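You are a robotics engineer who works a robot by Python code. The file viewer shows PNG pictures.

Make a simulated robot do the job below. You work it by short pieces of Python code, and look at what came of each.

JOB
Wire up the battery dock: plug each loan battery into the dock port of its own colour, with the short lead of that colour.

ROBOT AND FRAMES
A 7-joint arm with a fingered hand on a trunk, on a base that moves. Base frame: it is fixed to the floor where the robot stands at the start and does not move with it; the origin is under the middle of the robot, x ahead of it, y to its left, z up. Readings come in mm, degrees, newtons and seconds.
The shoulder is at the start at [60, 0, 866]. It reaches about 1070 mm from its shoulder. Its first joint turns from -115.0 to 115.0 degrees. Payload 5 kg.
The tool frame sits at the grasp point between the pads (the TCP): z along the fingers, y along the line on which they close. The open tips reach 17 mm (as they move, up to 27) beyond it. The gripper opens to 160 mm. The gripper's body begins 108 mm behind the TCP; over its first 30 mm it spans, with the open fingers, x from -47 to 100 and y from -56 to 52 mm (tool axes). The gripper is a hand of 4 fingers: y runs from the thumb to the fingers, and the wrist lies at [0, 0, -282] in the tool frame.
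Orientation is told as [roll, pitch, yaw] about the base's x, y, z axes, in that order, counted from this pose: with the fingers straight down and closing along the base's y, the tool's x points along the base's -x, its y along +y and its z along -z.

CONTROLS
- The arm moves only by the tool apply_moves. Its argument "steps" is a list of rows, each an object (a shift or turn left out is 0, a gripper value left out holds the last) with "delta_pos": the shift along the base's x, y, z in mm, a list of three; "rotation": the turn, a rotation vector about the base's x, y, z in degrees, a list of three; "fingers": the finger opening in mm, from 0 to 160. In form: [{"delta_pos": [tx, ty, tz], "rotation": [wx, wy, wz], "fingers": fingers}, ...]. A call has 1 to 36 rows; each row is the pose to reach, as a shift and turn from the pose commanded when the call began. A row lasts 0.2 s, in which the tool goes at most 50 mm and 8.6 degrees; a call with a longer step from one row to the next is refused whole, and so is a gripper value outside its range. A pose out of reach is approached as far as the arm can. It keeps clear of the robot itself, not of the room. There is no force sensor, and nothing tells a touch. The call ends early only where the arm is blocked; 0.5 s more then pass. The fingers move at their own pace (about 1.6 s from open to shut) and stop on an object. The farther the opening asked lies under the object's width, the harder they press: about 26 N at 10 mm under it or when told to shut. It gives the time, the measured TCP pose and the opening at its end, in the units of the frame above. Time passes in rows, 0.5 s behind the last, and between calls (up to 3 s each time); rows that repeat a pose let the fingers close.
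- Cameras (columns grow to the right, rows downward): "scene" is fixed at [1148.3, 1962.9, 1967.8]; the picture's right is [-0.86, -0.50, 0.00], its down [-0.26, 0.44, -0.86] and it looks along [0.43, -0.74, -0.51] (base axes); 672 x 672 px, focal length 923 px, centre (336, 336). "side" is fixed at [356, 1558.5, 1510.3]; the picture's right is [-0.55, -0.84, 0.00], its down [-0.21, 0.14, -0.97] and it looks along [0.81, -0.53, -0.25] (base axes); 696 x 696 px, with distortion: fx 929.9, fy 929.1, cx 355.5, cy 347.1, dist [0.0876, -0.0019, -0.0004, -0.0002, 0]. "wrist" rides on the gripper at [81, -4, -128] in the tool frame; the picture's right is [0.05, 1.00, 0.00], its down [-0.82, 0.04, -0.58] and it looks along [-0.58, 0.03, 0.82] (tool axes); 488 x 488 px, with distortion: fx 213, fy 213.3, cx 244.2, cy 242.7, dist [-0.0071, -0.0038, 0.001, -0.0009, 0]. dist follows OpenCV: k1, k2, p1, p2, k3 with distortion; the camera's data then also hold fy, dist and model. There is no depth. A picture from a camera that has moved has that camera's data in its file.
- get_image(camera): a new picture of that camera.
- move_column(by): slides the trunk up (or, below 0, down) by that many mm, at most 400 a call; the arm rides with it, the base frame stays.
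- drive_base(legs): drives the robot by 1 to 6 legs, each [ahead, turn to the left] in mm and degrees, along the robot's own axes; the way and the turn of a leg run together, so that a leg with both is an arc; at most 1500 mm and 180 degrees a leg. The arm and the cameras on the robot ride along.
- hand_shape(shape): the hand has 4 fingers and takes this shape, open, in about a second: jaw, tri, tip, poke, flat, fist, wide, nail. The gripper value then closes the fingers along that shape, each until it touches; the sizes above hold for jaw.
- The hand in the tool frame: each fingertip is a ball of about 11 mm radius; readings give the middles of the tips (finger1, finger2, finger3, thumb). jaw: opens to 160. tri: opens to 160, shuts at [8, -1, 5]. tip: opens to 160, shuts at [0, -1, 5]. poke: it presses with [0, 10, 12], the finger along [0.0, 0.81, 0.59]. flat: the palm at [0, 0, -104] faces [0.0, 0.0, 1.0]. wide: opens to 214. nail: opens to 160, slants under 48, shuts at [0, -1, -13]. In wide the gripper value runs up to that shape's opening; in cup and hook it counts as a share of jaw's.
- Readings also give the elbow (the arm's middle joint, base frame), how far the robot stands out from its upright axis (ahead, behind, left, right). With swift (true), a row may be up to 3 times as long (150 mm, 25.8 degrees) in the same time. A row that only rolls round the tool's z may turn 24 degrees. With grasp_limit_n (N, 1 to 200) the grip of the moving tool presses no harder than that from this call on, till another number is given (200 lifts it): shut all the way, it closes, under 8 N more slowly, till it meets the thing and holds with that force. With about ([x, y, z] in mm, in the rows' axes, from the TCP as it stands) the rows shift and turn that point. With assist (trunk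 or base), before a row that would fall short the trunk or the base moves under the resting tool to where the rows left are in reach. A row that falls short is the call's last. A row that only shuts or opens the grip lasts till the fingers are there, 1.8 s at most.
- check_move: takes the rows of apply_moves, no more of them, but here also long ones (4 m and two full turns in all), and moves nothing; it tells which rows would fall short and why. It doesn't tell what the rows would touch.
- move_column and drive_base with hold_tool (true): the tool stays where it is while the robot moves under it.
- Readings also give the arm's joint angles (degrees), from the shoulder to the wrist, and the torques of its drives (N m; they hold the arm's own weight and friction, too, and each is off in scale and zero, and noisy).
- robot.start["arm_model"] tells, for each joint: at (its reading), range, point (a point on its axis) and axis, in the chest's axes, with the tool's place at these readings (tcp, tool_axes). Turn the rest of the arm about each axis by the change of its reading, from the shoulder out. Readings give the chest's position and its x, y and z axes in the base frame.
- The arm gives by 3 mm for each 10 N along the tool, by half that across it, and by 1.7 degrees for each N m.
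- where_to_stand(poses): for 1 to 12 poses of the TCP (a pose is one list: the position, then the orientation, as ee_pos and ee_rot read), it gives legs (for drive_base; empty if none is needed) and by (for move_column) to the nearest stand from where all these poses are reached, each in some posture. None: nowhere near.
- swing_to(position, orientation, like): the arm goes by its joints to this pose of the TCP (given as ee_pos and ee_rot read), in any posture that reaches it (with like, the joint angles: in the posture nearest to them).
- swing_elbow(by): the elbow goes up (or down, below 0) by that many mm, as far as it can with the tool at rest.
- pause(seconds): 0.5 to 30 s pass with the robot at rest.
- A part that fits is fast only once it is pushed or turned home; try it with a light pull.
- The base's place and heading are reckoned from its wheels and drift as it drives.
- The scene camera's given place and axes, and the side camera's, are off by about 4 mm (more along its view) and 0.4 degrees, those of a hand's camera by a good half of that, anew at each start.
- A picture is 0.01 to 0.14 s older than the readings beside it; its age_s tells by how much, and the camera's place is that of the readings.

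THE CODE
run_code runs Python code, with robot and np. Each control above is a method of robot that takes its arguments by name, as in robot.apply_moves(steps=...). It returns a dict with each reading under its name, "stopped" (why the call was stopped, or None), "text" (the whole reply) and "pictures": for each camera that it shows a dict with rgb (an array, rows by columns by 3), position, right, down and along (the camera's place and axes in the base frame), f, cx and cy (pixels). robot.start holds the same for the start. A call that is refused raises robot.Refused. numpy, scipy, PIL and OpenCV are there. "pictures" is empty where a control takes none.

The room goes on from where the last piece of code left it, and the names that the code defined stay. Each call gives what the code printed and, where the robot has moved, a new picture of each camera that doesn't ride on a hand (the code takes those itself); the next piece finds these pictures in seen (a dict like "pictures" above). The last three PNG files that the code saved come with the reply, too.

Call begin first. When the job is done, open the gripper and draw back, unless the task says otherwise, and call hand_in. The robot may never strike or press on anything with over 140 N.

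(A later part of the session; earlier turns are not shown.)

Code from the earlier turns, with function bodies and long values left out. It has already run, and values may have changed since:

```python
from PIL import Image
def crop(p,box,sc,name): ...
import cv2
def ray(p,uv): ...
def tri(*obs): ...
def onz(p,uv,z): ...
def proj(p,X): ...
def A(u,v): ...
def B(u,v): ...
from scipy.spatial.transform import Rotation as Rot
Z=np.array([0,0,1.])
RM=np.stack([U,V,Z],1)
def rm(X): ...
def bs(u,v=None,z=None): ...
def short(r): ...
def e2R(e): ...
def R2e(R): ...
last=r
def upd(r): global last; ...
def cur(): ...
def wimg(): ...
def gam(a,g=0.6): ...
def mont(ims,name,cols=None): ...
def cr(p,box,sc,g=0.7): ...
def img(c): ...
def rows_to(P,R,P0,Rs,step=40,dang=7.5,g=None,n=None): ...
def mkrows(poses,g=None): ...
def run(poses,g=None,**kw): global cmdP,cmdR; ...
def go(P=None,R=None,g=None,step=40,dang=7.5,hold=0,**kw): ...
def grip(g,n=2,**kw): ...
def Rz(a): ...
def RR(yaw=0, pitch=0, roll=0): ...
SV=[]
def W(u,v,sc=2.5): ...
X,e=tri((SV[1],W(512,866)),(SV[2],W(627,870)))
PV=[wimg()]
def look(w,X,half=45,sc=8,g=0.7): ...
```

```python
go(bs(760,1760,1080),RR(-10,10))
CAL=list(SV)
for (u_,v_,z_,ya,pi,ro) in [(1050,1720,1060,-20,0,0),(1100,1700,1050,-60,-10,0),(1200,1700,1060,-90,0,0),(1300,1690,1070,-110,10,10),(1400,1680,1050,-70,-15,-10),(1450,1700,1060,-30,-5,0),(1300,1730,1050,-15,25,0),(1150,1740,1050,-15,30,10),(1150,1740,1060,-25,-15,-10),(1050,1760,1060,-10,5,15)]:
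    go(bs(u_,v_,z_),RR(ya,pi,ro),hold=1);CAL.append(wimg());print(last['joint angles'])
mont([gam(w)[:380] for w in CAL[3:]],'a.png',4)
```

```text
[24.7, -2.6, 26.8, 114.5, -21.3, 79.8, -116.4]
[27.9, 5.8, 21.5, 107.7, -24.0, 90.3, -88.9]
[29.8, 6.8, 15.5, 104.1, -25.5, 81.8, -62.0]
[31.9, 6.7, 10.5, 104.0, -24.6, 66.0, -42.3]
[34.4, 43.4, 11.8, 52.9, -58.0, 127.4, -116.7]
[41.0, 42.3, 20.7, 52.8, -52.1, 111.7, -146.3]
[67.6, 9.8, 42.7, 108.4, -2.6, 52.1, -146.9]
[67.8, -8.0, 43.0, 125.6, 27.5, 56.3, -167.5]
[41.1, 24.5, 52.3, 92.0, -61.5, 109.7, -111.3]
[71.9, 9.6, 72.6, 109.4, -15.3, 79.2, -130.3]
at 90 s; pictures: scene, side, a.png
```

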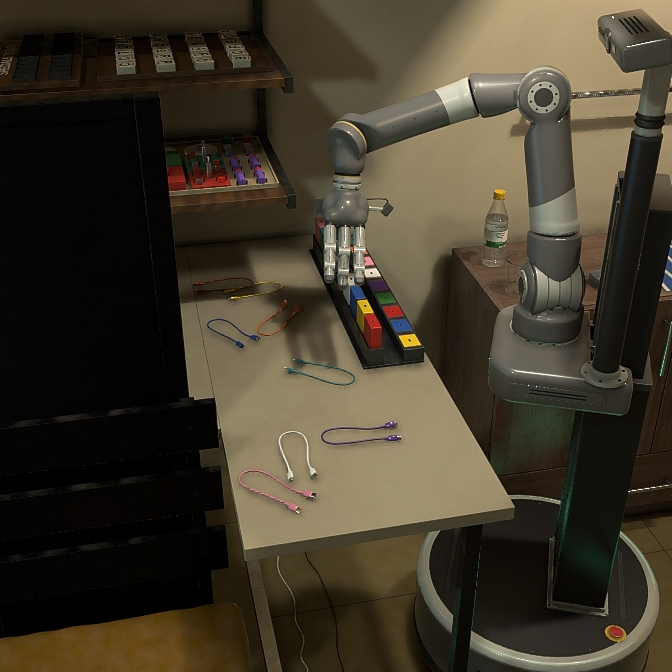

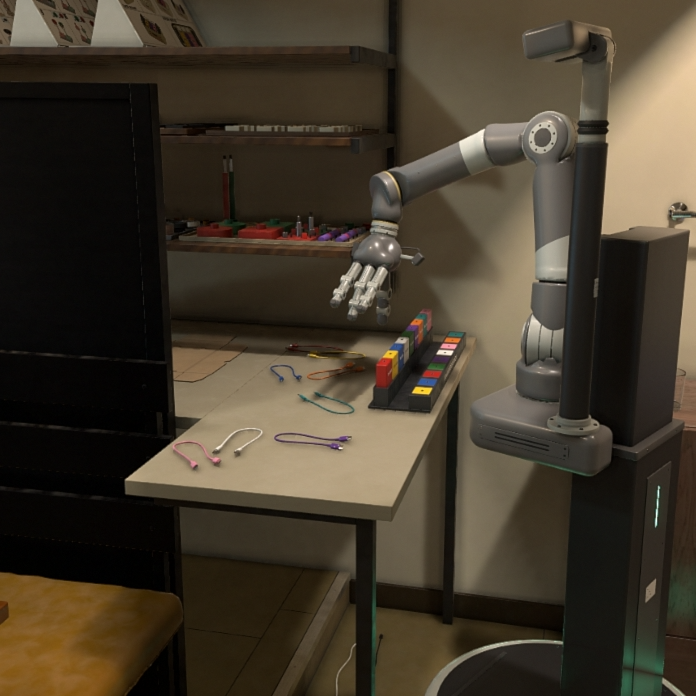

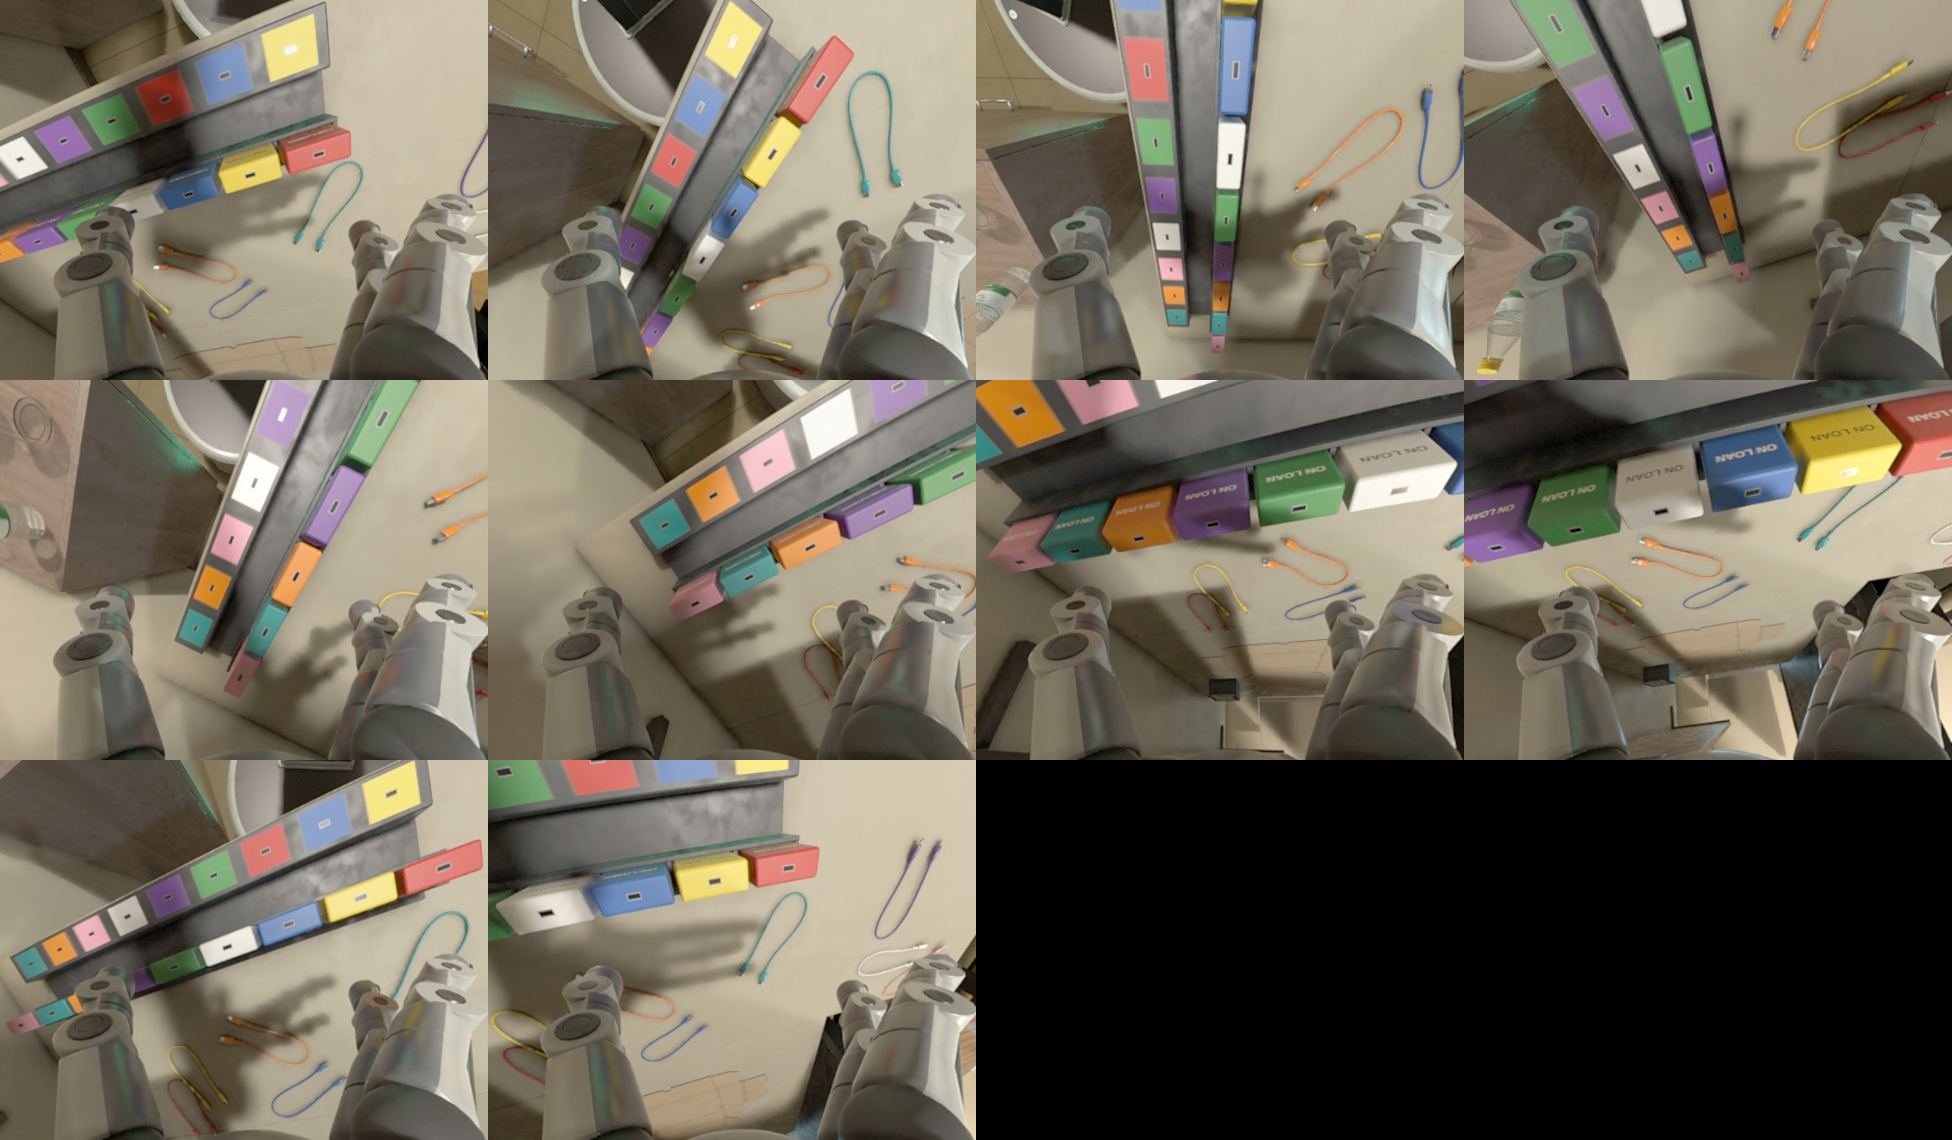

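```python
PC=['yellow','blue','red','green','purple','white','pink','orange','teal']
BC=['red','yellow','blue','white','green','purple','orange','teal','pink']
print(rm(tri((SV[0],W(82,203)),(SV[1],W(568,228)),(SV[2],W(996,262)))[0]),tri((SV[0],W(82,203)),(SV[1],W(568,228)),(SV[2],W(996,262)))[1])
print(rm(tri((SV[0],W(106,457)),(SV[1],W(562,476)),(SV[2],W(964,500)))[0]))
print(rm(tri((SV[1],W(97,207)),(SV[2],W(546,235)))[0]))
print(rm(tri((SV[1],W(1158,268)),(SV[0],W(713,232)))[0]))
print(rm(tri((SV[1],W(121,459)),(SV[2],W(542,482)))[0]))
print(rm(tri((SV[1],W(984,495)),(SV[0],W(552,474)))[0]))
for w in CAL[:5]:
    P,R=w['tcp'];print((w['position']-P)@R, np.round(np.array([w['right'],w['down'],w['along']])@R,4).tolist(),w['age_s'])
```

```text
[1303.5 1625.6  920.1] [0.6141925996903973, 1.1935939969505442, 0.6165989771934475]
[1302.8 1709.4  980.4]
[1501.4 1626.4  920.6]
[1040.  1623.1  921.2]
[1500.8 1710.5  980.7]
[1105.  1706.9  981.4]
[  80.2   -3.6 -128.7] [[0.0541, 0.9985, -0.0006], [-0.8147, 0.0437, -0.5782], [-0.5773, 0.0317, 0.8159]] 0.033
[  81.8   -4.7 -127.8] [[0.0546, 0.9986, -0.0011], [-0.8154, 0.0439, -0.5774], [-0.5763, 0.0325, 0.8165]] 0.028
[  81.4   -4.3 -128.2] [[0.0512, 0.9986, -0.0008], [-0.8144, 0.0414, -0.5789], [-0.5781, 0.0301, 0.8154]] 0.022
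[  81.3   -3.5 -128.1] [[0.0483, 0.9989, -0.0003], [-0.8161, 0.0392, -0.5766], [-0.5759, 0.0281, 0.8171]] 0.039
[  80.9   -2.6 -127.5] [[0.0518, 0.9986, -0.0013], [-0.8146, 0.0415, -0.5785], [-0.5778, 0.0311, 0.8156]] 0.049
at 90 s; pictures: none, as the robot has not moved
```

```python
from scipy.optimize import least_squares
from scipy import ndimage as ndi
KW=np.array([[213.0,0,244.2],[0,213.3,242.7],[0,0,1]]);DW=np.array([-0.0071,-0.0038,0.001,-0.0009,0])
def camRt(w): 
    M=np.stack([w['right'],w['down'],w['along']],1);u_,_,vt=np.linalg.svd(M);return np.array(w['position'],float),u_@vt
def pc(c):
    x=c[...,0]/c[...,2];y=c[...,1]/c[...,2];r2=x*x+y*y;k=1+DW[0]*r2+DW[1]*r2*r2
    return np.stack([KW[0,0]*(x*k+2*DW[2]*x*y+DW[3]*(r2+2*x*x))+KW[0,2],KW[1,1]*(y*k+DW[2]*(r2+2*y*y)+2*DW[3]*x*y)+KW[1,2]],-1)
def pj(C,X): return pc((np.asarray(X,float)-C[0])@C[1])
def samp(im,uv):
    uv=np.asarray(uv);return np.stack([ndi.map_coordinates(im[...,k].astype(float),[uv[...,1],uv[...,0]],order=1,mode='nearest') for k in range(3)],-1)
# dock frame: origin at yellow port socket centre; x along dock, y toward batteries
DK={'o':bs(974.0,1622.7,920.7),'R':RM@Rz(0.4)}
G={'p':65.9,'a':25.,'b':22.,'bat':np.array([[i*65.9,84,60.] for i in range(9)])}
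def d2b(X):return DK['o']+np.asarray(X,float)@DK['R'].T
def b2d(X):return (np.asarray(X,float)-DK['o'])@DK['R']
def camD(w):
    t,R=camRt(w);return b2d(t),DK['R'].T@R
def rect(w,C,c,hx=35,hy=30,s=4):
    xs=np.arange(-hx*s,hx*s+1)/s;ys=np.arange(-hy*s,hy*s+1)/s
    X=np.stack([*np.meshgrid(xs,ys),np.zeros((len(ys),len(xs)))],-1)+c
    return samp(w['rgb'],pj(C,X)).astype(np.uint8)
ims=[]
for w in [CAL[k] for k in (0,1,2,3,4,5,6,7,8,11)]:
    C=camD(w);ims.append(np.concatenate([rect(w,C,[i*65.9,0,0],s=2) for i in range(9)],1)[:,:])
mont(ims,'a.png',1)
```

```text
at 90 s; pictures: a.png
```

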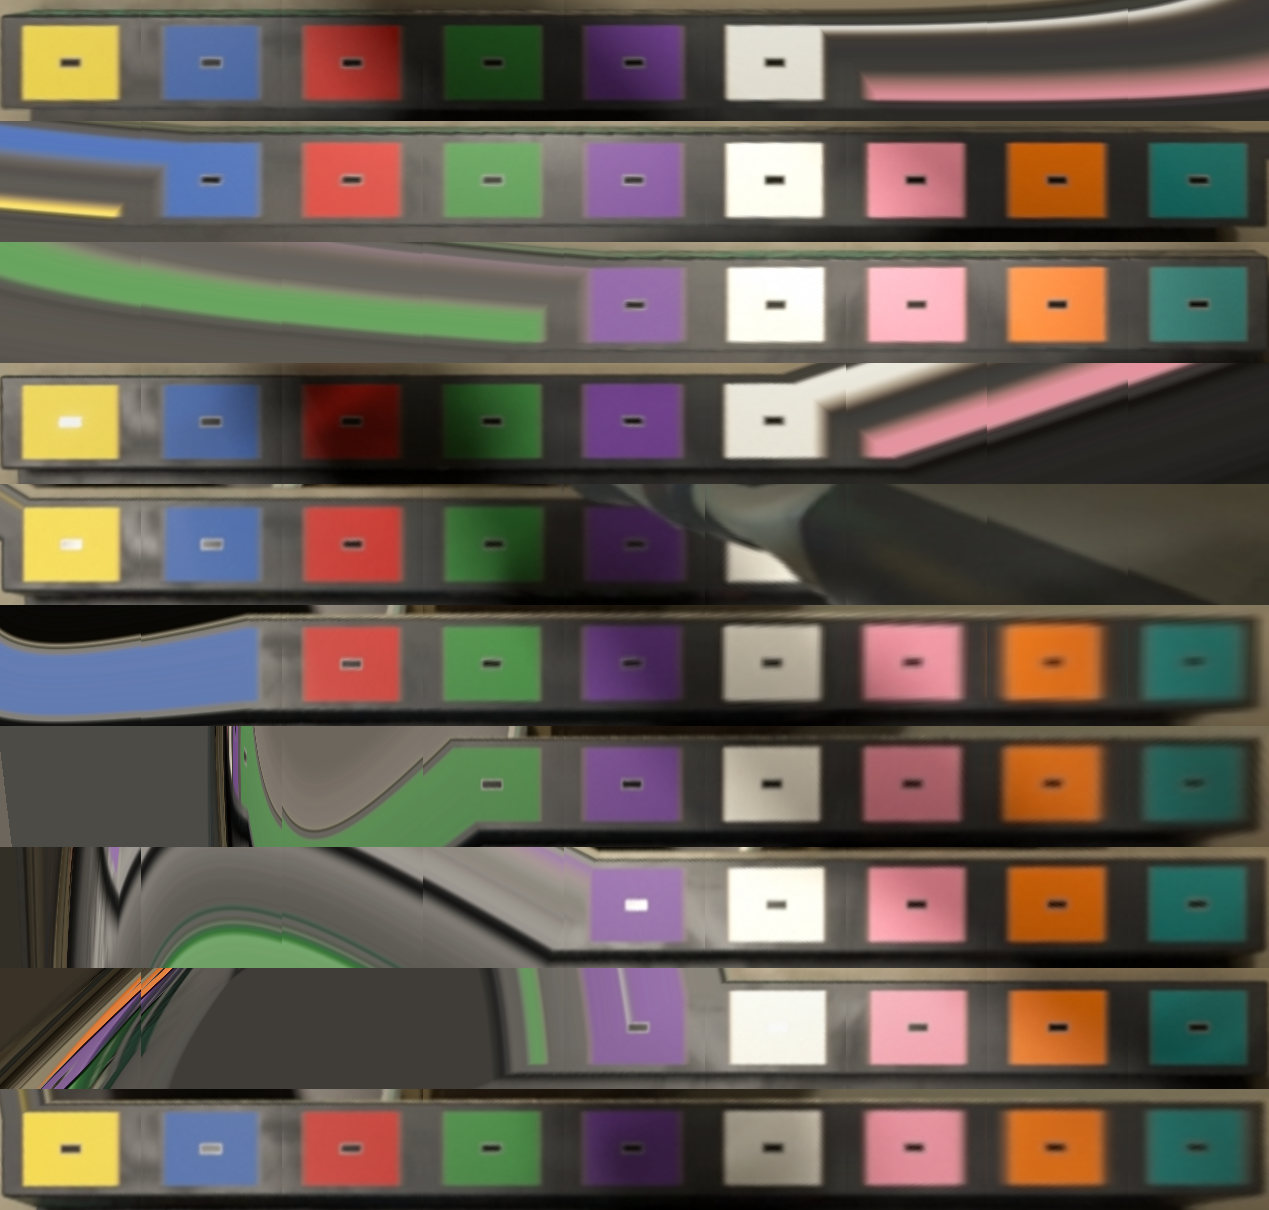

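```python
from scipy.signal import fftconvolve
def sockets(): return [np.array([i*G['p'],0,0.]) for i in range(9)]+[np.array(b) for b in G['bat']]
def findsock(w,C,c,s=5,rng=4.,hx=10,hy=6):
    uv=pj(C,c)
    if (c-C[0])@C[1][:,2]<20 or not(14<uv[0]<474 and 10<uv[1]<360):return None
    c=np.array(c,float)
    for it in range(3):
        xs=np.arange(-hx*s,hx*s+1)/s;ys=np.arange(-hy*s,hy*s+1)/s
        X=np.stack([*np.meshgrid(xs,ys),np.zeros((len(ys),len(xs)))],-1)+c
        p=samp(w['rgb'],pj(C,X))
        L=p@np.array([.3,.59,.11])
        bg=np.concatenate([L[:3].ravel(),L[-3:].ravel(),L[:,:3].ravel(),L[:,-3:].ravel()])
        L=L-np.median(bg)
        win=np.outer(np.clip((hy-abs(ys))/1.5,0,1),np.clip((hx-abs(xs))/1.5,0,1));L=L*win
        ac=fftconvolve(L,L,'full')/((L*L).sum()+1e-9)
        j,i=np.unravel_index(ac.argmax(),ac.shape)
        if not(0<j<ac.shape[0]-1 and 0<i<ac.shape[1]-1):return None
        dx=0.5*(ac[j,i-1]-ac[j,i+1])/(ac[j,i-1]-2*ac[j,i]+ac[j,i+1]);dy=0.5*(ac[j-1,i]-ac[j+1,i])/(ac[j-1,i]-2*ac[j,i]+ac[j+1,i])
        d=np.array([(i+dx-(ac.shape[1]-1)/2)/2/s,(j+dy-(ac.shape[0]-1)/2)/2/s,0]);c=c+d
    return pj(C,c),c,ac.max(),np.abs(L).max(),bg.std()
OBS=[]
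for k,w in enumerate(CAL):
    C=camD(w);o=[]
    for j,c in enumerate(sockets()):
        f=findsock(w,C,c)
        if f and f[2]>0.93 and f[3]>25 and f[4]<0.22*f[3] and np.linalg.norm(f[1]-c)<4 and np.linalg.norm(c-C[0])<420: OBS.append((k,j,f[0]));o.append((j,*np.round((f[1]-c)[:2],1)))
    print(k,' '.join('%d:(%.1f,%.1f)'%x for x in o))
```

```text
0 0:(-0.0,1.2) 1:(-0.1,1.1) 3:(-0.3,1.1) 5:(-0.3,1.1) 12:(-0.1,0.8) 13:(-0.2,0.6)
1 1:(-0.2,-0.8) 2:(-0.4,-0.7) 3:(-0.5,-0.7) 4:(-0.4,-0.7) 5:(-0.4,-0.7) 6:(-0.1,-0.7) 7:(-0.2,-0.6) 8:(0.0,-0.5) 11:(-0.2,-1.0) 12:(-0.4,-1.0) 15:(-0.1,-0.7) 17:(0.2,-0.6)
2 4:(0.2,1.3) 5:(0.1,1.2) 6:(0.1,1.1) 7:(0.0,1.0) 8:(0.1,0.9) 14:(-0.1,0.8) 15:(0.2,0.7)
3 0:(-0.2,-0.7) 4:(-0.7,-1.2) 5:(-0.7,-1.4) 9:(-0.0,-1.3) 10:(-0.3,-1.4) 11:(-0.5,-1.5) 14:(-0.7,-1.8)
4 2:(0.2,-0.1) 9:(0.2,-0.4) 10:(-0.1,-0.4)
5 2:(-0.5,-0.8) 3:(-0.9,-0.8) 5:(-1.7,-1.2) 6:(-2.2,-1.5) 7:(-1.9,-1.6) 11:(-0.3,-1.1) 12:(-0.8,-1.4)
6 3:(-0.7,-1.0) 4:(-1.2,-1.1) 5:(-1.6,-1.2) 6:(-2.1,-1.3) 7:(-2.4,-1.5) 13:(-1.5,-1.7) 15:(-2.5,-1.8) 17:(-2.6,-1.9)
7 4:(1.0,-1.2) 5:(0.6,-1.3) 7:(-0.2,-1.5) 8:(-0.6,-1.7) 13:(1.1,-1.7) 14:(0.5,-1.7) 15:(0.0,-1.8) 17:(-0.7,-1.9)
8 6:(0.9,-0.5) 7:(0.4,-0.5) 8:(0.0,-0.5) 13:(1.9,-1.4) 14:(1.1,-1.3) 15:(0.6,-1.3) 16:(0.2,-1.2)
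9 7:(-1.2,-1.0) 12:(0.2,-1.1) 15:(-0.7,-1.6)
10 12:(-0.6,0.4) 13:(-0.1,0.5) 14:(0.5,0.5)
11 0:(0.1,-0.3) 1:(-0.2,-0.4) 2:(-0.6,-0.5) 3:(-1.1,-0.5) 4:(-1.0,-0.7) 5:(-1.2,-0.7) 6:(-1.1,-0.9) 9:(0.1,-1.0) 10:(-0.7,-0.9) 12:(-1.2,-1.1) 16:(-1.0,-1.4)
12 9:(-0.4,-1.0) 10:(-0.5,-1.1) 11:(-0.7,-1.1)
at 90 s; pictures: none, as the robot has not moved
```

```python
allw=CAL+PV
tN=np.mean([(w['position']-w['tcp'][0])@w['tcp'][1] for w in allw],0)
RN=Rot.from_matrix([w['tcp'][1].T@camRt(w)[1] for w in allw]).mean().as_matrix()
print(tN,np.std([(w['position']-w['tcp'][0])@w['tcp'][1] for w in allw],0).round(2).tolist())
def toolpose(w):
    t,R=camRt(w);R1=R@RN.T;P2,R2=w['tcp']
    Rm=Rot.from_matrix([R1,R2]).mean().as_matrix()
    return (t-Rm@tN+P2)/2,Rm
def rv(x):return Rot.from_rotvec(x,degrees=True).as_matrix()
HE={'t':tN.copy(),'R':RN.copy()}
def unpack(x):
    o=DK['o']+x[:3];Rd=DK['R']@Rz(x[3]);p=65.9+x[4]
    S=[np.array([i*p,0,0.]) for i in range(9)]+[np.array([i*p+x[5],84+x[6],60+x[7]])+np.r_[x[14+2*i:16+2*i],0] for i in range(9)]
    return o,Rd,p,np.array(S),tN+x[8:11],RN@rv(x[11:14])
TP=[toolpose(w) for w in CAL]
def res(x):
    o,Rd,p,S,t,Rc=unpack(x);Cs=[]
    for k,(P,R) in enumerate(TP):
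        n=x[32+6*k:38+6*k];R=rv(n[3:])@R;Cs.append((P+n[:3]+R@t,R@Rc))
    r=[(pj(Cs[k],o+Rd@S[j])-uv)/0.12 for k,j,uv in OBS]
    n=x[32:].reshape(-1,6)
    return np.r_[np.ravel(r),(n[:,:3]/0.4).ravel(),(n[:,3:]/0.08).ravel(),x[14:32]/0.5,x[8:11]/3,x[11:14]/0.4]
sol=least_squares(res,np.zeros(32+6*len(CAL)),loss='soft_l1');x=sol.x
np.set_printoptions(precision=2)
print(x[:8],x[8:14]);print(x[14:32].reshape(-1,2).T);print(x[32:].reshape(-1,6));print('rms px',np.sqrt(np.mean(res(x)[:2*len(OBS)]**2))*.12)
cov=np.linalg.inv(sol.jac.T@sol.jac);print(np.sqrt(np.diag(cov))[:14])
```

```text
[  81.4   -3.7 -128.2] [0.68, 0.69, 0.69]
[-1.44 -0.31 -0.01  0.09  0.05 -0.01 -0.07  0.  ] [ 0.   -0.15 -1.03  0.15  0.17 -0.07]
[[-0.06 -0.06 -0.   -0.01 -0.06 -0.07  0.07  0.03  0.16]
 [ 0.03  0.04  0.04 -0.   -0.01 -0.03 -0.02 -0.05 -0.01]]
[[-0.69  0.06 -0.02 -0.07  0.03  0.01]
 [ 0.55  0.07 -1.    0.05 -0.04  0.  ]
 [-0.14 -0.1  -0.42 -0.04 -0.   -0.01]
 [ 0.09  0.23 -0.02 -0.02 -0.01 -0.05]
 [-0.29  0.09 -0.73  0.01  0.01 -0.03]
 [-0.01 -0.2   0.42 -0.05 -0.02  0.02]
 [ 0.2  -0.19  0.61  0.01  0.02  0.03]
 [-0.34  0.24  0.21  0.05 -0.03  0.04]
 [ 0.26  0.11  0.2   0.02  0.02 -0.08]
 [-0.15  0.22  0.29 -0.   -0.01  0.09]
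 [-0.18 -0.21 -0.56  0.02  0.02 -0.03]
 [ 0.81 -0.46  0.39  0.    0.   -0.01]
 [ 0.12  0.02 -0.12 -0.01 -0.02  0.01]]
rms px 0.05495680012773366
[0.37 0.36 0.7  0.05 0.07 0.18 0.2  0.13 0.31 0.3  0.63 0.06 0.05 0.05]
at 90 s; pictures: none, as the robot has not moved
```

```python
import time
o_,Rd_,_,_,t_,Rc_=unpack(x);DK['o']=o_;DK['R']=Rd_;HE['t']=t_;HE['R']=Rc_
G['p']=66.;G['bat']=np.array([[i*66,84,60.] for i in range(9)])
def cam(w):
    if 'C' not in w:
        P,R=toolpose(w);w['C']=(P+R@HE['t'],R@HE['R'])
    return w['C']
def camD(w):
    t,R=cam(w);return b2d(t),DK['R'].T@R
def unp(uv):
    x,y=cv2.undistortPoints(np.array([[uv]],float),KW,DW)[0,0];d=np.array([x,y,1]);return d/np.linalg.norm(d)
def triC(*obs):
    A=np.zeros((3,3));b=np.zeros(3);rs=[]
    for C,uv in obs:
        d=C[1]@unp(uv);M=np.eye(3)-np.outer(d,d);A+=M;b+=M@C[0];rs.append((C[0],M))
    X=np.linalg.solve(A,b);return X,np.array([np.linalg.norm(M@(X-o)) for o,M in rs])
def px(u,v,x0,y0,sc):return (x0+(u+.5)/sc-.5,y0+(v+.5)/sc-.5)
a=lambda u,v:px(u,v,140,0,5);b=lambda u,v:px(u,v,60,0,3.3)
for n,o in [('L tip',[(1,b(574,296)),(3,a(333,582)),(4,a(396,826)),(5,a(347,516))]),('L front',[(1,b(579,342)),(3,a(356,632)),(4,a(410,858)),(5,a(360,582))]),('L rear',[(1,b(588,432)),(3,a(392,738)),(5,a(388,708)),(2,b(541,146))]),('L relief',[(1,b(595,480)),(3,a(410,795)),(5,a(403,780)),(2,b(556,232))]),
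  ('R tip',[(1,b(796,298)),(3,a(757,556)),(4,a(738,808)),(5,a(711,508))]),('R rear',[(1,b(779,432)),(3,a(712,746)),(5,a(685,712)),(2,b(840,152))]),('loop',[(1,b(660,871)),(2,b(652,707)),(0,b(722,826))])]:
    X,e=triC(*[(cam(PV[k]),uv) for k,uv in o]);print(n,rm(X),e)
print(rm(DK['o']))
```

```text
L tip [ 726.9  1715.58  890.23] [1.01 0.63 0.32 0.65]
L front [ 726.88 1722.87  889.25] [1.03 0.93 0.32 0.52]
L rear [ 727.31 1739.31  886.02] [1.11 1.   0.59 0.45]
L relief [ 727.23 1749.25  885.53] [1.08 0.9  0.74 0.45]
R tip [ 683.55 1720.6   886.46] [1.26 0.69 0.23 0.82]
R rear [ 687.33 1743.94  887.31] [0.78 0.42 0.98 0.83]
loop [ 722.69 1864.12  884.64] [0.49 0.43 0.91]
[ 973.25 1621.43  920.69]
at 90 s; pictures: none, as the robot has not moved
```

```python
from scipy.spatial import ConvexHull
from PIL import ImageDraw
DIM=dict(Lb=17.,Wb=11.,Tb=5.5,Lm=7.5,Wm=8.3,Tm=2.5,Lr=10.,r0=2.3,r1=1.6,rc=2.5)
def stad(Wd,T,rc,n=5):
    rc=min(rc,T/2);pts=[]
    for sy,sz,a0 in [(1,1,0),(-1,1,90),(-1,-1,180),(1,-1,270)]:
        for a_ in np.radians(a0+np.linspace(0,90,n)): pts.append((sy*(Wd/2-rc)+rc*np.cos(a_),sz*(T/2-rc)+rc*np.sin(a_)))
    return np.array(pts)
def parts(D):
    sb=stad(D['Wb'],D['Tb'],D['rc']);sm=stad(D['Wm'],D['Tm'],9);th=np.linspace(0,2*np.pi,16,endpoint=False);ci=np.c_[np.cos(th),np.sin(th)]
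    ex=lambda x,s:np.c_[np.full(len(s),x),s]
    return [np.r_[ex(0,sb),ex(-D['Lb'],sb)],np.r_[ex(0,sm),ex(D['Lm'],sm)],np.r_[ex(-D['Lb'],ci*D['r0']),ex(-D['Lb']-D['Lr'],ci*D['r1'])]]
def hulls(C,pose,D=None):
    out=[]
    for P in parts(D or DIM):
        uv=pj(C,pose[0]+P@pose[1].T);out.append(uv[ConvexHull(uv).vertices])
    return out
def sd(H,q):
    e=np.roll(H,-1,0)-H;L=np.linalg.norm(e,axis=1);ok=L>1e-6;H=H[ok];e=e[ok];L=L[ok];n=np.c_[e[:,1],-e[:,0]]/L[:,None]
    return ((q[:,None]-H[None])*n[None]).sum(-1).max(1)
def contour(H,step=1.):
    e=np.roll(H,-1,0)-H;L=np.linalg.norm(e,axis=1);cs=np.r_[0,np.cumsum(L)];s=np.arange(0,cs[-1],step);i=np.minimum(np.searchsorted(cs,s,'right')-1,len(H)-1)
    t=e[i]/L[i,None];return H[i]+t*(s-cs[i])[:,None],np.c_[t[:,1],-t[:,0]]
def feat(w):
    if 'F' not in w: w['F']=np.sqrt(w['rgb'].astype(float)/255)*255
    return w['F']
def edges(w,C,pose,rng,D=None,use=(0,1,2),mask=None):
    Hs=hulls(C,pose,D);out=[];F=feat(w)
    for k in use:
        q,n=contour(Hs[k]);ok=np.ones(len(q),bool)
        for j in range(3):
            if j!=k: ok&=sd(Hs[j],q)>0.8
        if k==2:
            e=pj(C,pose[0]+pose[1]@np.array([-(D or DIM)['Lb']-(D or DIM)['Lr'],0,0]));ok&=np.linalg.norm(q-e,axis=1)>5
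        ok&=(q>3).all(1)&(q<484).all(1)
        if mask is not None: ok&=~mask(q)
        q,n=q[ok],n[ok]
        if len(q)==0: continue
        s=np.arange(-rng-.6,rng+.61,.2);tt=np.c_[-n[:,1],n[:,0]]
        pr=sum(samp(F,q[:,None]+n[:,None]*s[None,:,None]+tt[:,None]*d) for d in (-.7,0,.7))/3
        g=np.linalg.norm(pr[:,6:]-pr[:,:-6],axis=-1);s=s[3:-3]
        gw=g*np.exp(-.5*(s/(rng*.9))**2);i=gw.argmax(1)
        for m in range(len(q)):
            if g[m,i[m]]<8 or i[m] in(0,len(s)-1):continue
            lo,hi=max(0,i[m]-4),i[m]+5;ww=np.clip(g[m,lo:hi]-.6*g[m,i[m]],0,None);ss=(ww*s[lo:hi]).sum()/ww.sum()
            out.append((k,*(q[m]+n[m]*ss),min(1,g[m,i[m]]/25)))
    return np.array(out).reshape(-1,4)
def fitplug(views,pose,free=(),rngs=(3,2.2,1.5,1.2,1.2),prior=None,masks=None,D=None,verbose=True):
    D=dict(D or DIM);p0=pose
    for rng in rngs:
        E=[edges(w,C,pose,rng,D,mask=masks[i] if masks else None) for i,(w,C) in enumerate(views)]
        def mk(x):
            D2=dict(D)
            for i,k in enumerate(free):D2[k]=D[k]+x[6+i]
            c=pose[0]-8*pose[1][:,0];R=pose[1]@rv(x[3:6]);return (c+x[:3]+8*R[:,0],R),D2
        def f(x):
            ps,D2=mk(x);r=[]
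            for (w,C),e in zip(views,E):
                Hs=hulls(C,ps,D2)
                for k in range(3):
                    m=e[:,0]==k
                    if m.any(): r.append(sd(Hs[k],e[m,1:3])*e[m,3]*(0.5 if k==2 else 1)/0.4)
            r.append(x[:3]/10);r.append(x[3:6]/15);r.append(x[6:]/2)
            if prior: r.append(prior(ps))
            return np.concatenate(r)
        so=least_squares(f,np.zeros(6+len(free)),loss='cauchy',diff_step=None,x_scale=np.r_[1,1,1,4,4,4,[1]*len(free)],max_nfev=25);pose,D=mk(so.x)
    sig=np.sqrt(np.diag(np.linalg.inv(so.jac.T@so.jac)))
    if verbose: print('fit n',[len(e) for e in E],'rms %.2f'%(np.sqrt(np.mean(np.minimum(so.fun**2,9)))*.4),'sig',sig[:6])
    return pose,D
def overlay(w,C,pose,half=32,sc=8,D=None,g=.7,extra=None,raw=False):
    c=np.round(pj(C,pose[0]-7*pose[1][:,0])).astype(int);x0,y0=c-half
    im=Image.fromarray(cr(w,(x0,y0,x0+2*half,y0+2*half),sc,g));d=ImageDraw.Draw(im)
    if not raw:
        for H in hulls(C,pose,D):
            q=(H-[x0,y0]+.5)*sc-.5;d.line([tuple(p) for p in np.r_[q,q[:1]]],fill=(0,255,255),width=1)
    for X in (extra if extra is not None else []):
        q=(pj(C,X)-[x0,y0]+.5)*sc-.5;d.ellipse([q[0]-2,q[1]-2,q[0]+2,q[1]+2],fill=(255,0,0))
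    return np.array(im)
def mkpose(front,a_,roll):
    a_=np.array(a_,float);a_/=np.linalg.norm(a_);y=np.cross(Z,a_);y/=np.linalg.norm(y)
    return np.array(front,float),np.stack([a_,y,np.cross(a_,y)],1)@rv([roll,0,0])
def descr(pose):
    a_=pose[1][:,0];y=np.cross(Z,a_);y/=np.linalg.norm(y);z=np.cross(a_,y);ar=rm(a_)
    roll=(np.degrees(np.arctan2(pose[1][:,1]@z,pose[1][:,1]@y))+90)%180-90
    return 'mid %s head(room) %.1f elev %.1f roll %.1f'%(rm(pose[0]-DIM['Lb']/2*a_),np.degrees(np.arctan2(ar[1],ar[0])),np.degrees(np.arcsin(ar[2])),roll)
pL=mkpose(bs(726.9,1722.9,889.2),bs(-.4,-24,4.2),40)
ims=[]
for k in (1,2,3,4,5):
    w=PV[k];ims.append(overlay(w,cam(w),pL,sc=5))
mont(ims,'a.png')
```

```text
at 90 s; pictures: a.png
```

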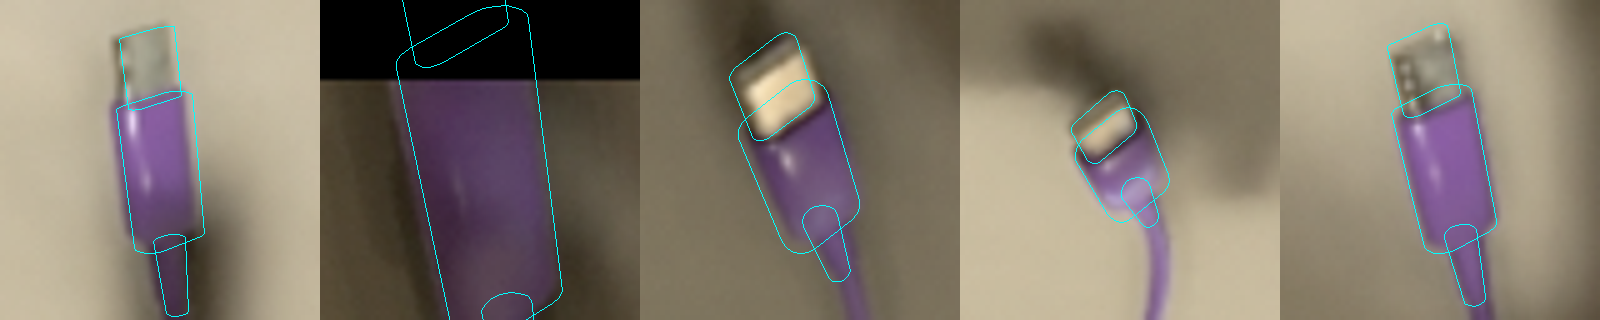

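```python
def fitplug(views,pose,free=(),rngs=(3,2.2,1.5,1.2,1.2),prior=None,masks=None,D=None,verbose=True,cs=0.5):
    D=dict(D or DIM);nv=len(views);off=np.zeros((nv,3));nf=len(free)
    for rng in rngs:
        E=[edges(w,(C[0]+off[i],C[1]),pose,rng,D,mask=masks[i] if masks else None) for i,(w,C) in enumerate(views)]
        def mk(x):
            D2=dict(D)
            for i,k in enumerate(free):D2[k]=D[k]+x[6+i]
            c=pose[0]-8*pose[1][:,0];R=pose[1]@rv(x[3:6]);return (c+x[:3]+8*R[:,0],R),D2,(off+x[6+nf:].reshape(-1,3) if cs else off)
        def f(x):
            ps,D2,of=mk(x);r=[]
            for (w,C),e,o in zip(views,E,of):
                Hs=hulls((C[0]+o,C[1]),ps,D2)
                for k in range(3):
                    m=e[:,0]==k
                    if m.any(): r.append(sd(Hs[k],e[m,1:3])*e[m,3]*(0.5 if k==2 else 1)/0.4)
            r=np.concatenate(r);r=np.sign(r)*np.sqrt(np.log1p(r*r))
            r=[r,x[:3]/10,x[3:6]/15,x[6:6+nf]/2]
            if cs:r.append(of.ravel()/cs)
            if prior: r.append(prior(ps))
            return np.concatenate(r)
        n=6+nf+(3*nv if cs else 0)
        def jac(x):
            f0=f(x);return np.stack([(f(x+np.eye(n)[i]*.01)-f0)/.01 for i in range(n)],1)
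        so=least_squares(f,np.zeros(n),jac=jac,x_scale=np.r_[1,1,1,4,4,4,[1]*(n-6)],max_nfev=8);pose,D,off=mk(so.x)
    sig=np.sqrt(np.diag(np.linalg.inv(so.jac.T@so.jac)))
    if verbose: print('fit n',[len(e) for e in E],'rms %.2f'%(np.sqrt(np.mean(so.fun**2))*.4),'sig',sig[:6])
    return pose,D,[(C[0]+o,C[1]) for (w,C),o in zip(views,off)]
vs=[(PV[k],cam(PV[k])) for k in (1,2,3,4,5)]
t0=time.time()
pL,DL,CL=fitplug(vs,pL,free=('Lb','Wb','Tb','Lm','Wm','Tm','r0','r1'));print(descr(pL),{k:round(float(v),2) for k,v in DL.items()})
pR=mkpose(bs(684.8,1727.5,887),bs(-3.8,-23.3,0),45)
pR,DR,CR=fitplug(vs,pR,free=('Lb','Wb','Tb','Lm','Wm','Tm','r0','r1'));print(descr(pR),{k:round(float(v),2) for k,v in DR.items()},time.time()-t0)
mont([overlay(w,C,pL,sc=5,D=DL) for (w,_),C in zip(vs,CL)]+[overlay(w,C,pR,sc=5,D=DR) for (w,_),C in zip(vs,CR)],'a.png',5)
```

```text
fit n [113, 130, 94, 53, 105] rms 0.21 sig [0.34 0.25 0.62 1.37 0.59 0.28]
mid [ 727.36 1732.56  886.68] head(room) -91.0 elev 12.7 roll 34.2 {'Lb': 15.36, 'Wb': 10.86, 'Tb': 5.86, 'Lm': 7.66, 'Wm': 8.07, 'Tm': 3.52, 'Lr': 10.0, 'r0': 3.01, 'r1': 2.11, 'rc': 2.5}
fit n [114, 139, 100, 54, 111] rms 0.22 sig [0.28 0.34 0.66 1.82 0.6  0.64]
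mid [ 685.62 1737.79  884.72] head(room) -98.3 elev 3.5 roll 35.5 {'Lb': 15.98, 'Wb': 10.4, 'Tb': 5.81, 'Lm': 7.84, 'Wm': 7.72, 'Tm': 2.42, 'Lr': 10.0, 'r0': 2.89, 'r1': 2.33, 'rc': 2.5} 16.983341217041016
at 90 s; pictures: a.png
```

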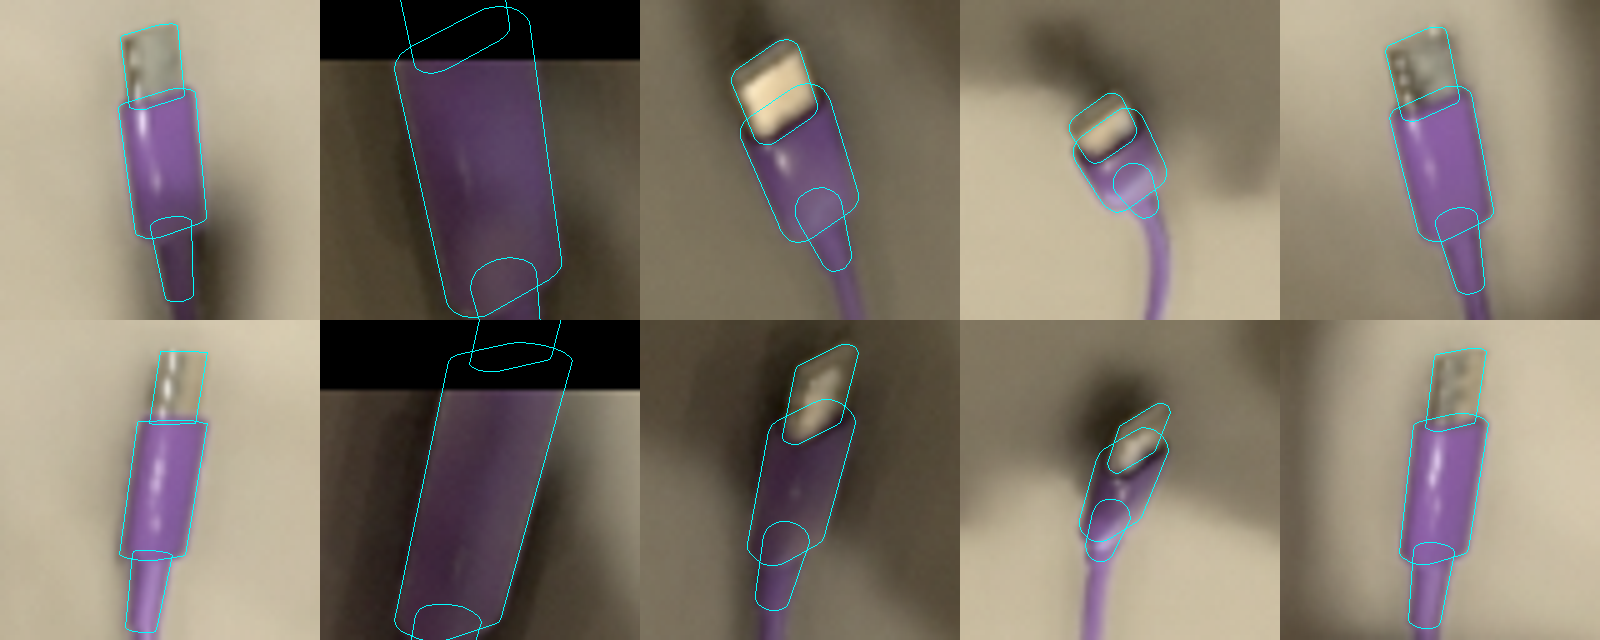

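```python
DIM.update(Lb=15.8,Wb=10.6,Tb=5.8,Lm=7.7,Wm=8.1,Tm=2.7,r0=2.9,r1=2.1,rc=2.6)
go(bs(800,1720,1060),RR(-10,0))
go(bs(620,1700,960),RR(-10,0))
ims=[];FT={}
for sh in ['tip','nail']:
    upd(robot.hand_shape(shape=sh))
    for g in [24,10,5]:
        grip(g,4);w=wimg();FT[sh,g]=(w,last['fingertips']);print(sh,g,last['fingertips'],last['finger_gap'])
        im=Image.fromarray(cr(w,(184,195,304,275),5));d=ImageDraw.Draw(im)
        for f_,rad in ((last['fingertips'][1],10),(last['fingertips'][3],12)):
            c=(np.array(f_)-HE['t'])@HE['R'];q=(pc(c)-[184,195]+.5)*5;rr=rad*213/c[2]*5;d.ellipse([q[0]-rr,q[1]-rr,q[0]+rr,q[1]+rr],outline=(255,0,0))
        ims.append(np.array(im))
mont(ims,'a.png',3)
```

```text
tip 24 [[30.2, 123.9, -15.0], [-0.1, 21.7, 5.5], [-30.1, 124.0, -14.2], [0.0, -25.3, 4.6]] 23.8
tip 10 [[30.1, 124.4, -13.7], [-0.3, 15.2, 6.3], [-29.9, 125.1, -14.6], [-0.4, -18.2, 4.2]] 11.3
tip 5 [[29.3, 124.3, -14.8], [-0.4, 13.7, 7.1], [-29.6, 119.3, -9.6], [0.1, -15.0, 3.6]] 3.6
nail 24 [[29.9, 121.6, -10.5], [0.2, 22.0, -11.5], [-29.7, 125.1, -15.2], [0.7, -25.3, -14.3]] 23.0
nail 10 [[29.6, 124.9, -15.0], [1.2, 15.4, -11.5], [-29.7, 125.1, -15.2], [0.1, -17.1, -13.8]] 9.4
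nail 5 [[29.8, 121.9, -11.6], [0.1, 12.5, -12.0], [-29.7, 125.1, -15.2], [-0.7, -14.3, -13.7]] 4.1
at 110 s; pictures: scene, side, a.png
```

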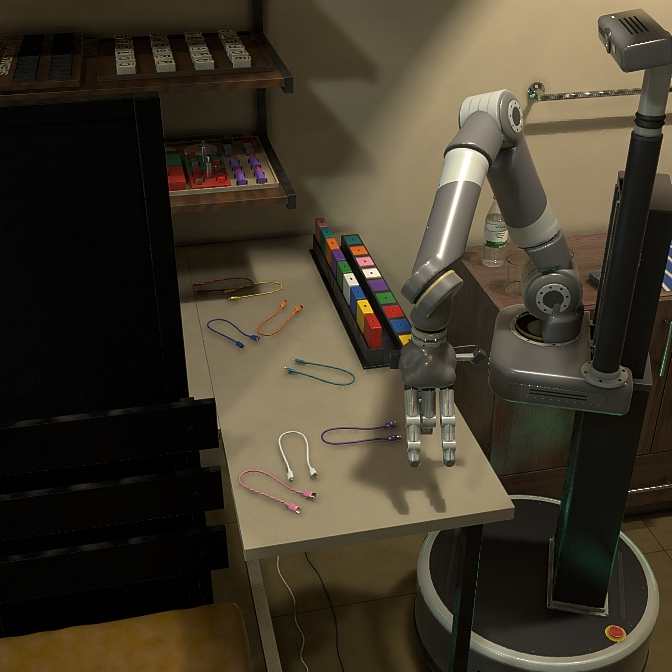

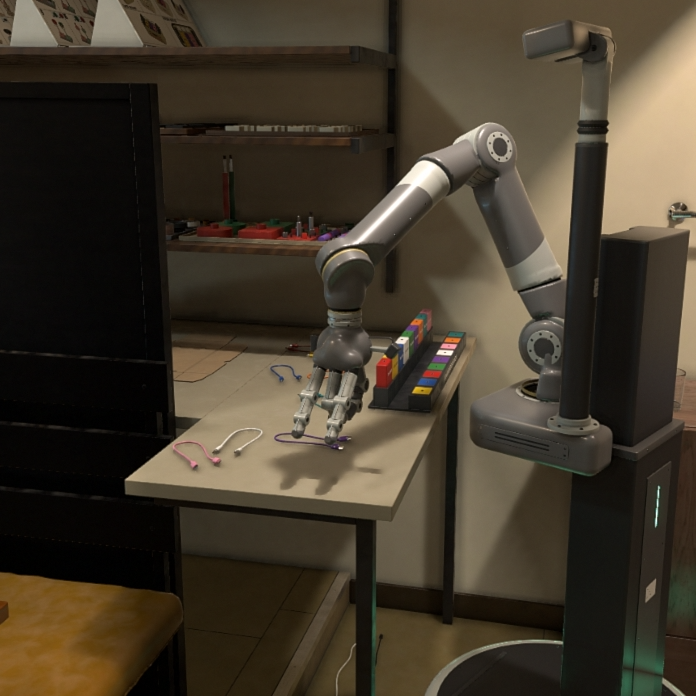

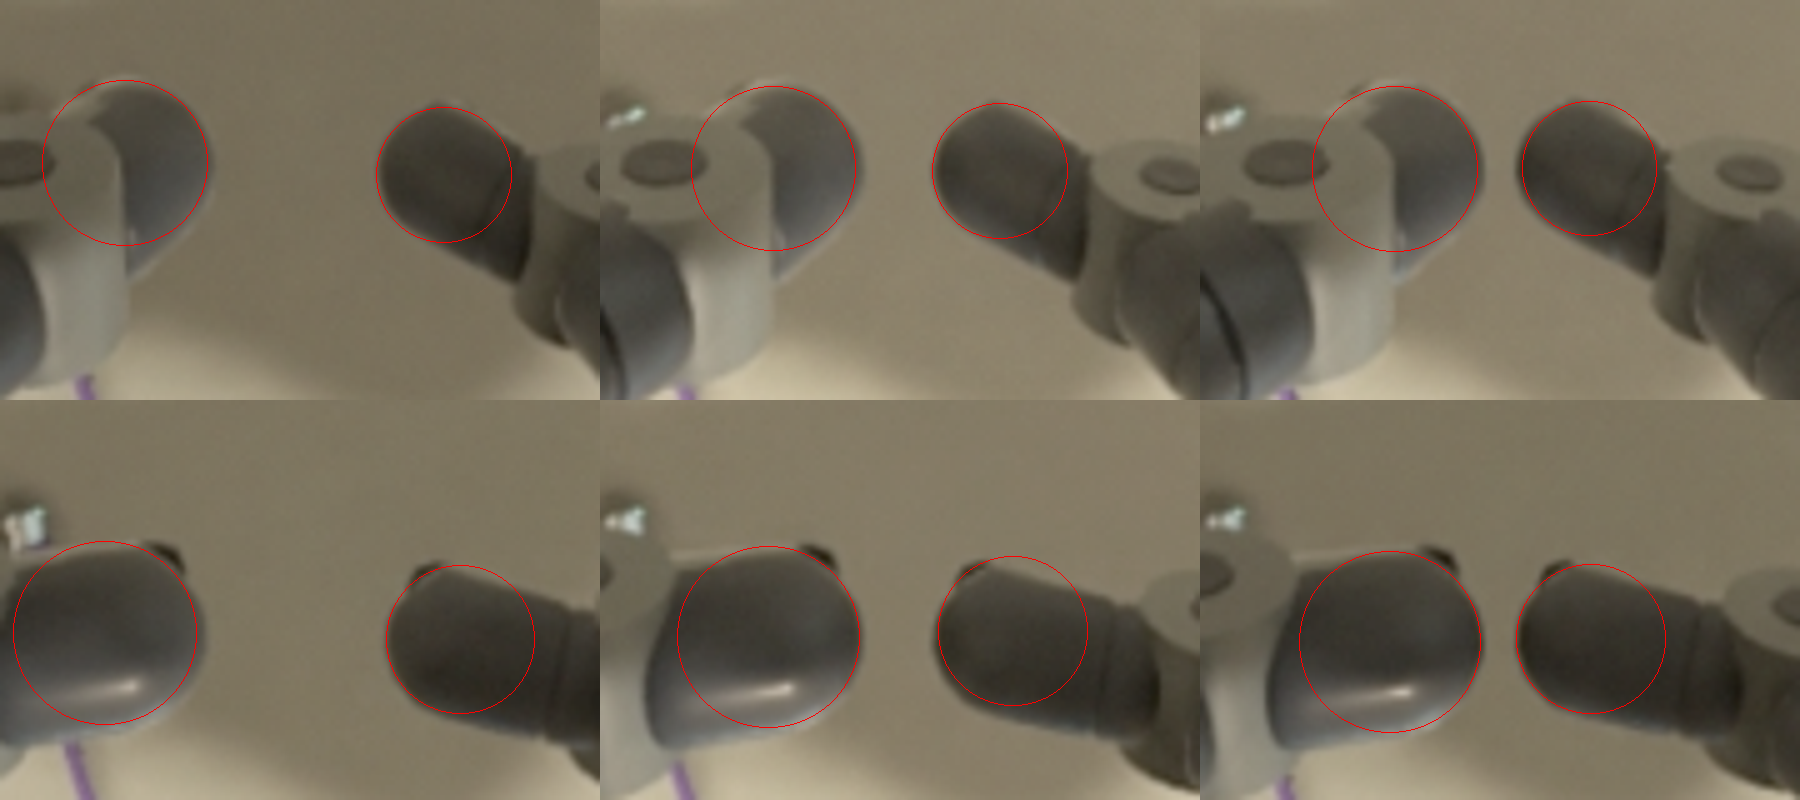

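```python
upd(robot.hand_shape(shape='tip'))
ZD=880.
def onzC(C,uv,z):
    d=C[1]@unp(uv);return C[0]+d*(z-C[0][2])/d[2]
def ortho(w,u0,u1,v0,v1,z=885,s=3,g=.7,grid=50):
    us=np.arange(u1,u0,-1/s)[::-1];vs=np.arange(v1,v0,-1/s)
    X=np.stack([*np.meshgrid(us,vs),np.full((len(vs),len(us)),z)],-1)@RM.T
    im=Image.fromarray(gam(samp(w['rgb'],pj(cam(w),X)),g));d=ImageDraw.Draw(im)
    for u_ in range(int(np.ceil(u0/grid)*grid),int(u1),grid): d.line([((u_-u0)*s,0),((u_-u0)*s,8)],fill='red');d.text(((u_-u0)*s+2,8),str(u_),fill='red')
    for v_ in range(int(np.ceil(v0/grid)*grid),int(v1),grid): d.line([(0,(v1-v_)*s),(8,(v1-v_)*s)],fill='red');d.text((10,(v1-v_)*s-5),str(v_),fill='red')
    return np.array(im)
go(bs(760,1800,1050),RR(-20,0))
go(bs(1000,1930,1040),RR(-30,0),hold=1);T1=wimg();short(last)
mont([ortho(T1,750,1400,1700,2080,s=2)],'a.png')
r=robot.check_move(steps=mkrows([(bs(1000,1930,1000),RR(-120,0)),(bs(1000,1930,1000),RR(-200,0))]));print(r)
```

```text
{'stopped': None, 'clock': 115.0, 'ee_pos': [2096.1, 581.1, 1040.4], 'ee_rot': [-0.1, 0.1, 12.9], 'finger_gap': 160.1, 'joint angles': [17.9, 34.1, 50.4, 80.1, -54.2, 93.2, -79.8], 'robot x, y, heading': [1536.9, 239.4, 18.1], 'elbow': [1834.8, 287.8, 1370.1], 'chest position': [1537.0, 240.1, 1064.0]}
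{'stopped': None, 'text': 'every row is in reach\nfingertips at the last pose, as now bent (base frame): [[2170.0, 480.0, 1013.0], [2130.0, 498.0, 994.0], [2116.0, 454.0, 1016.0], [2059.0, 666.0, 997.0]]', 'every row is in reach': '', 'fingertips at the last pose, as now bent (base frame)': [[2170.0, 480.0, 1013.0], [2130.0, 498.0, 994.0], [2116.0, 454.0, 1016.0], [2059.0, 666.0, 997.0]], 'pictures': {}}
at 115 s; pictures: scene, side, a.png
```

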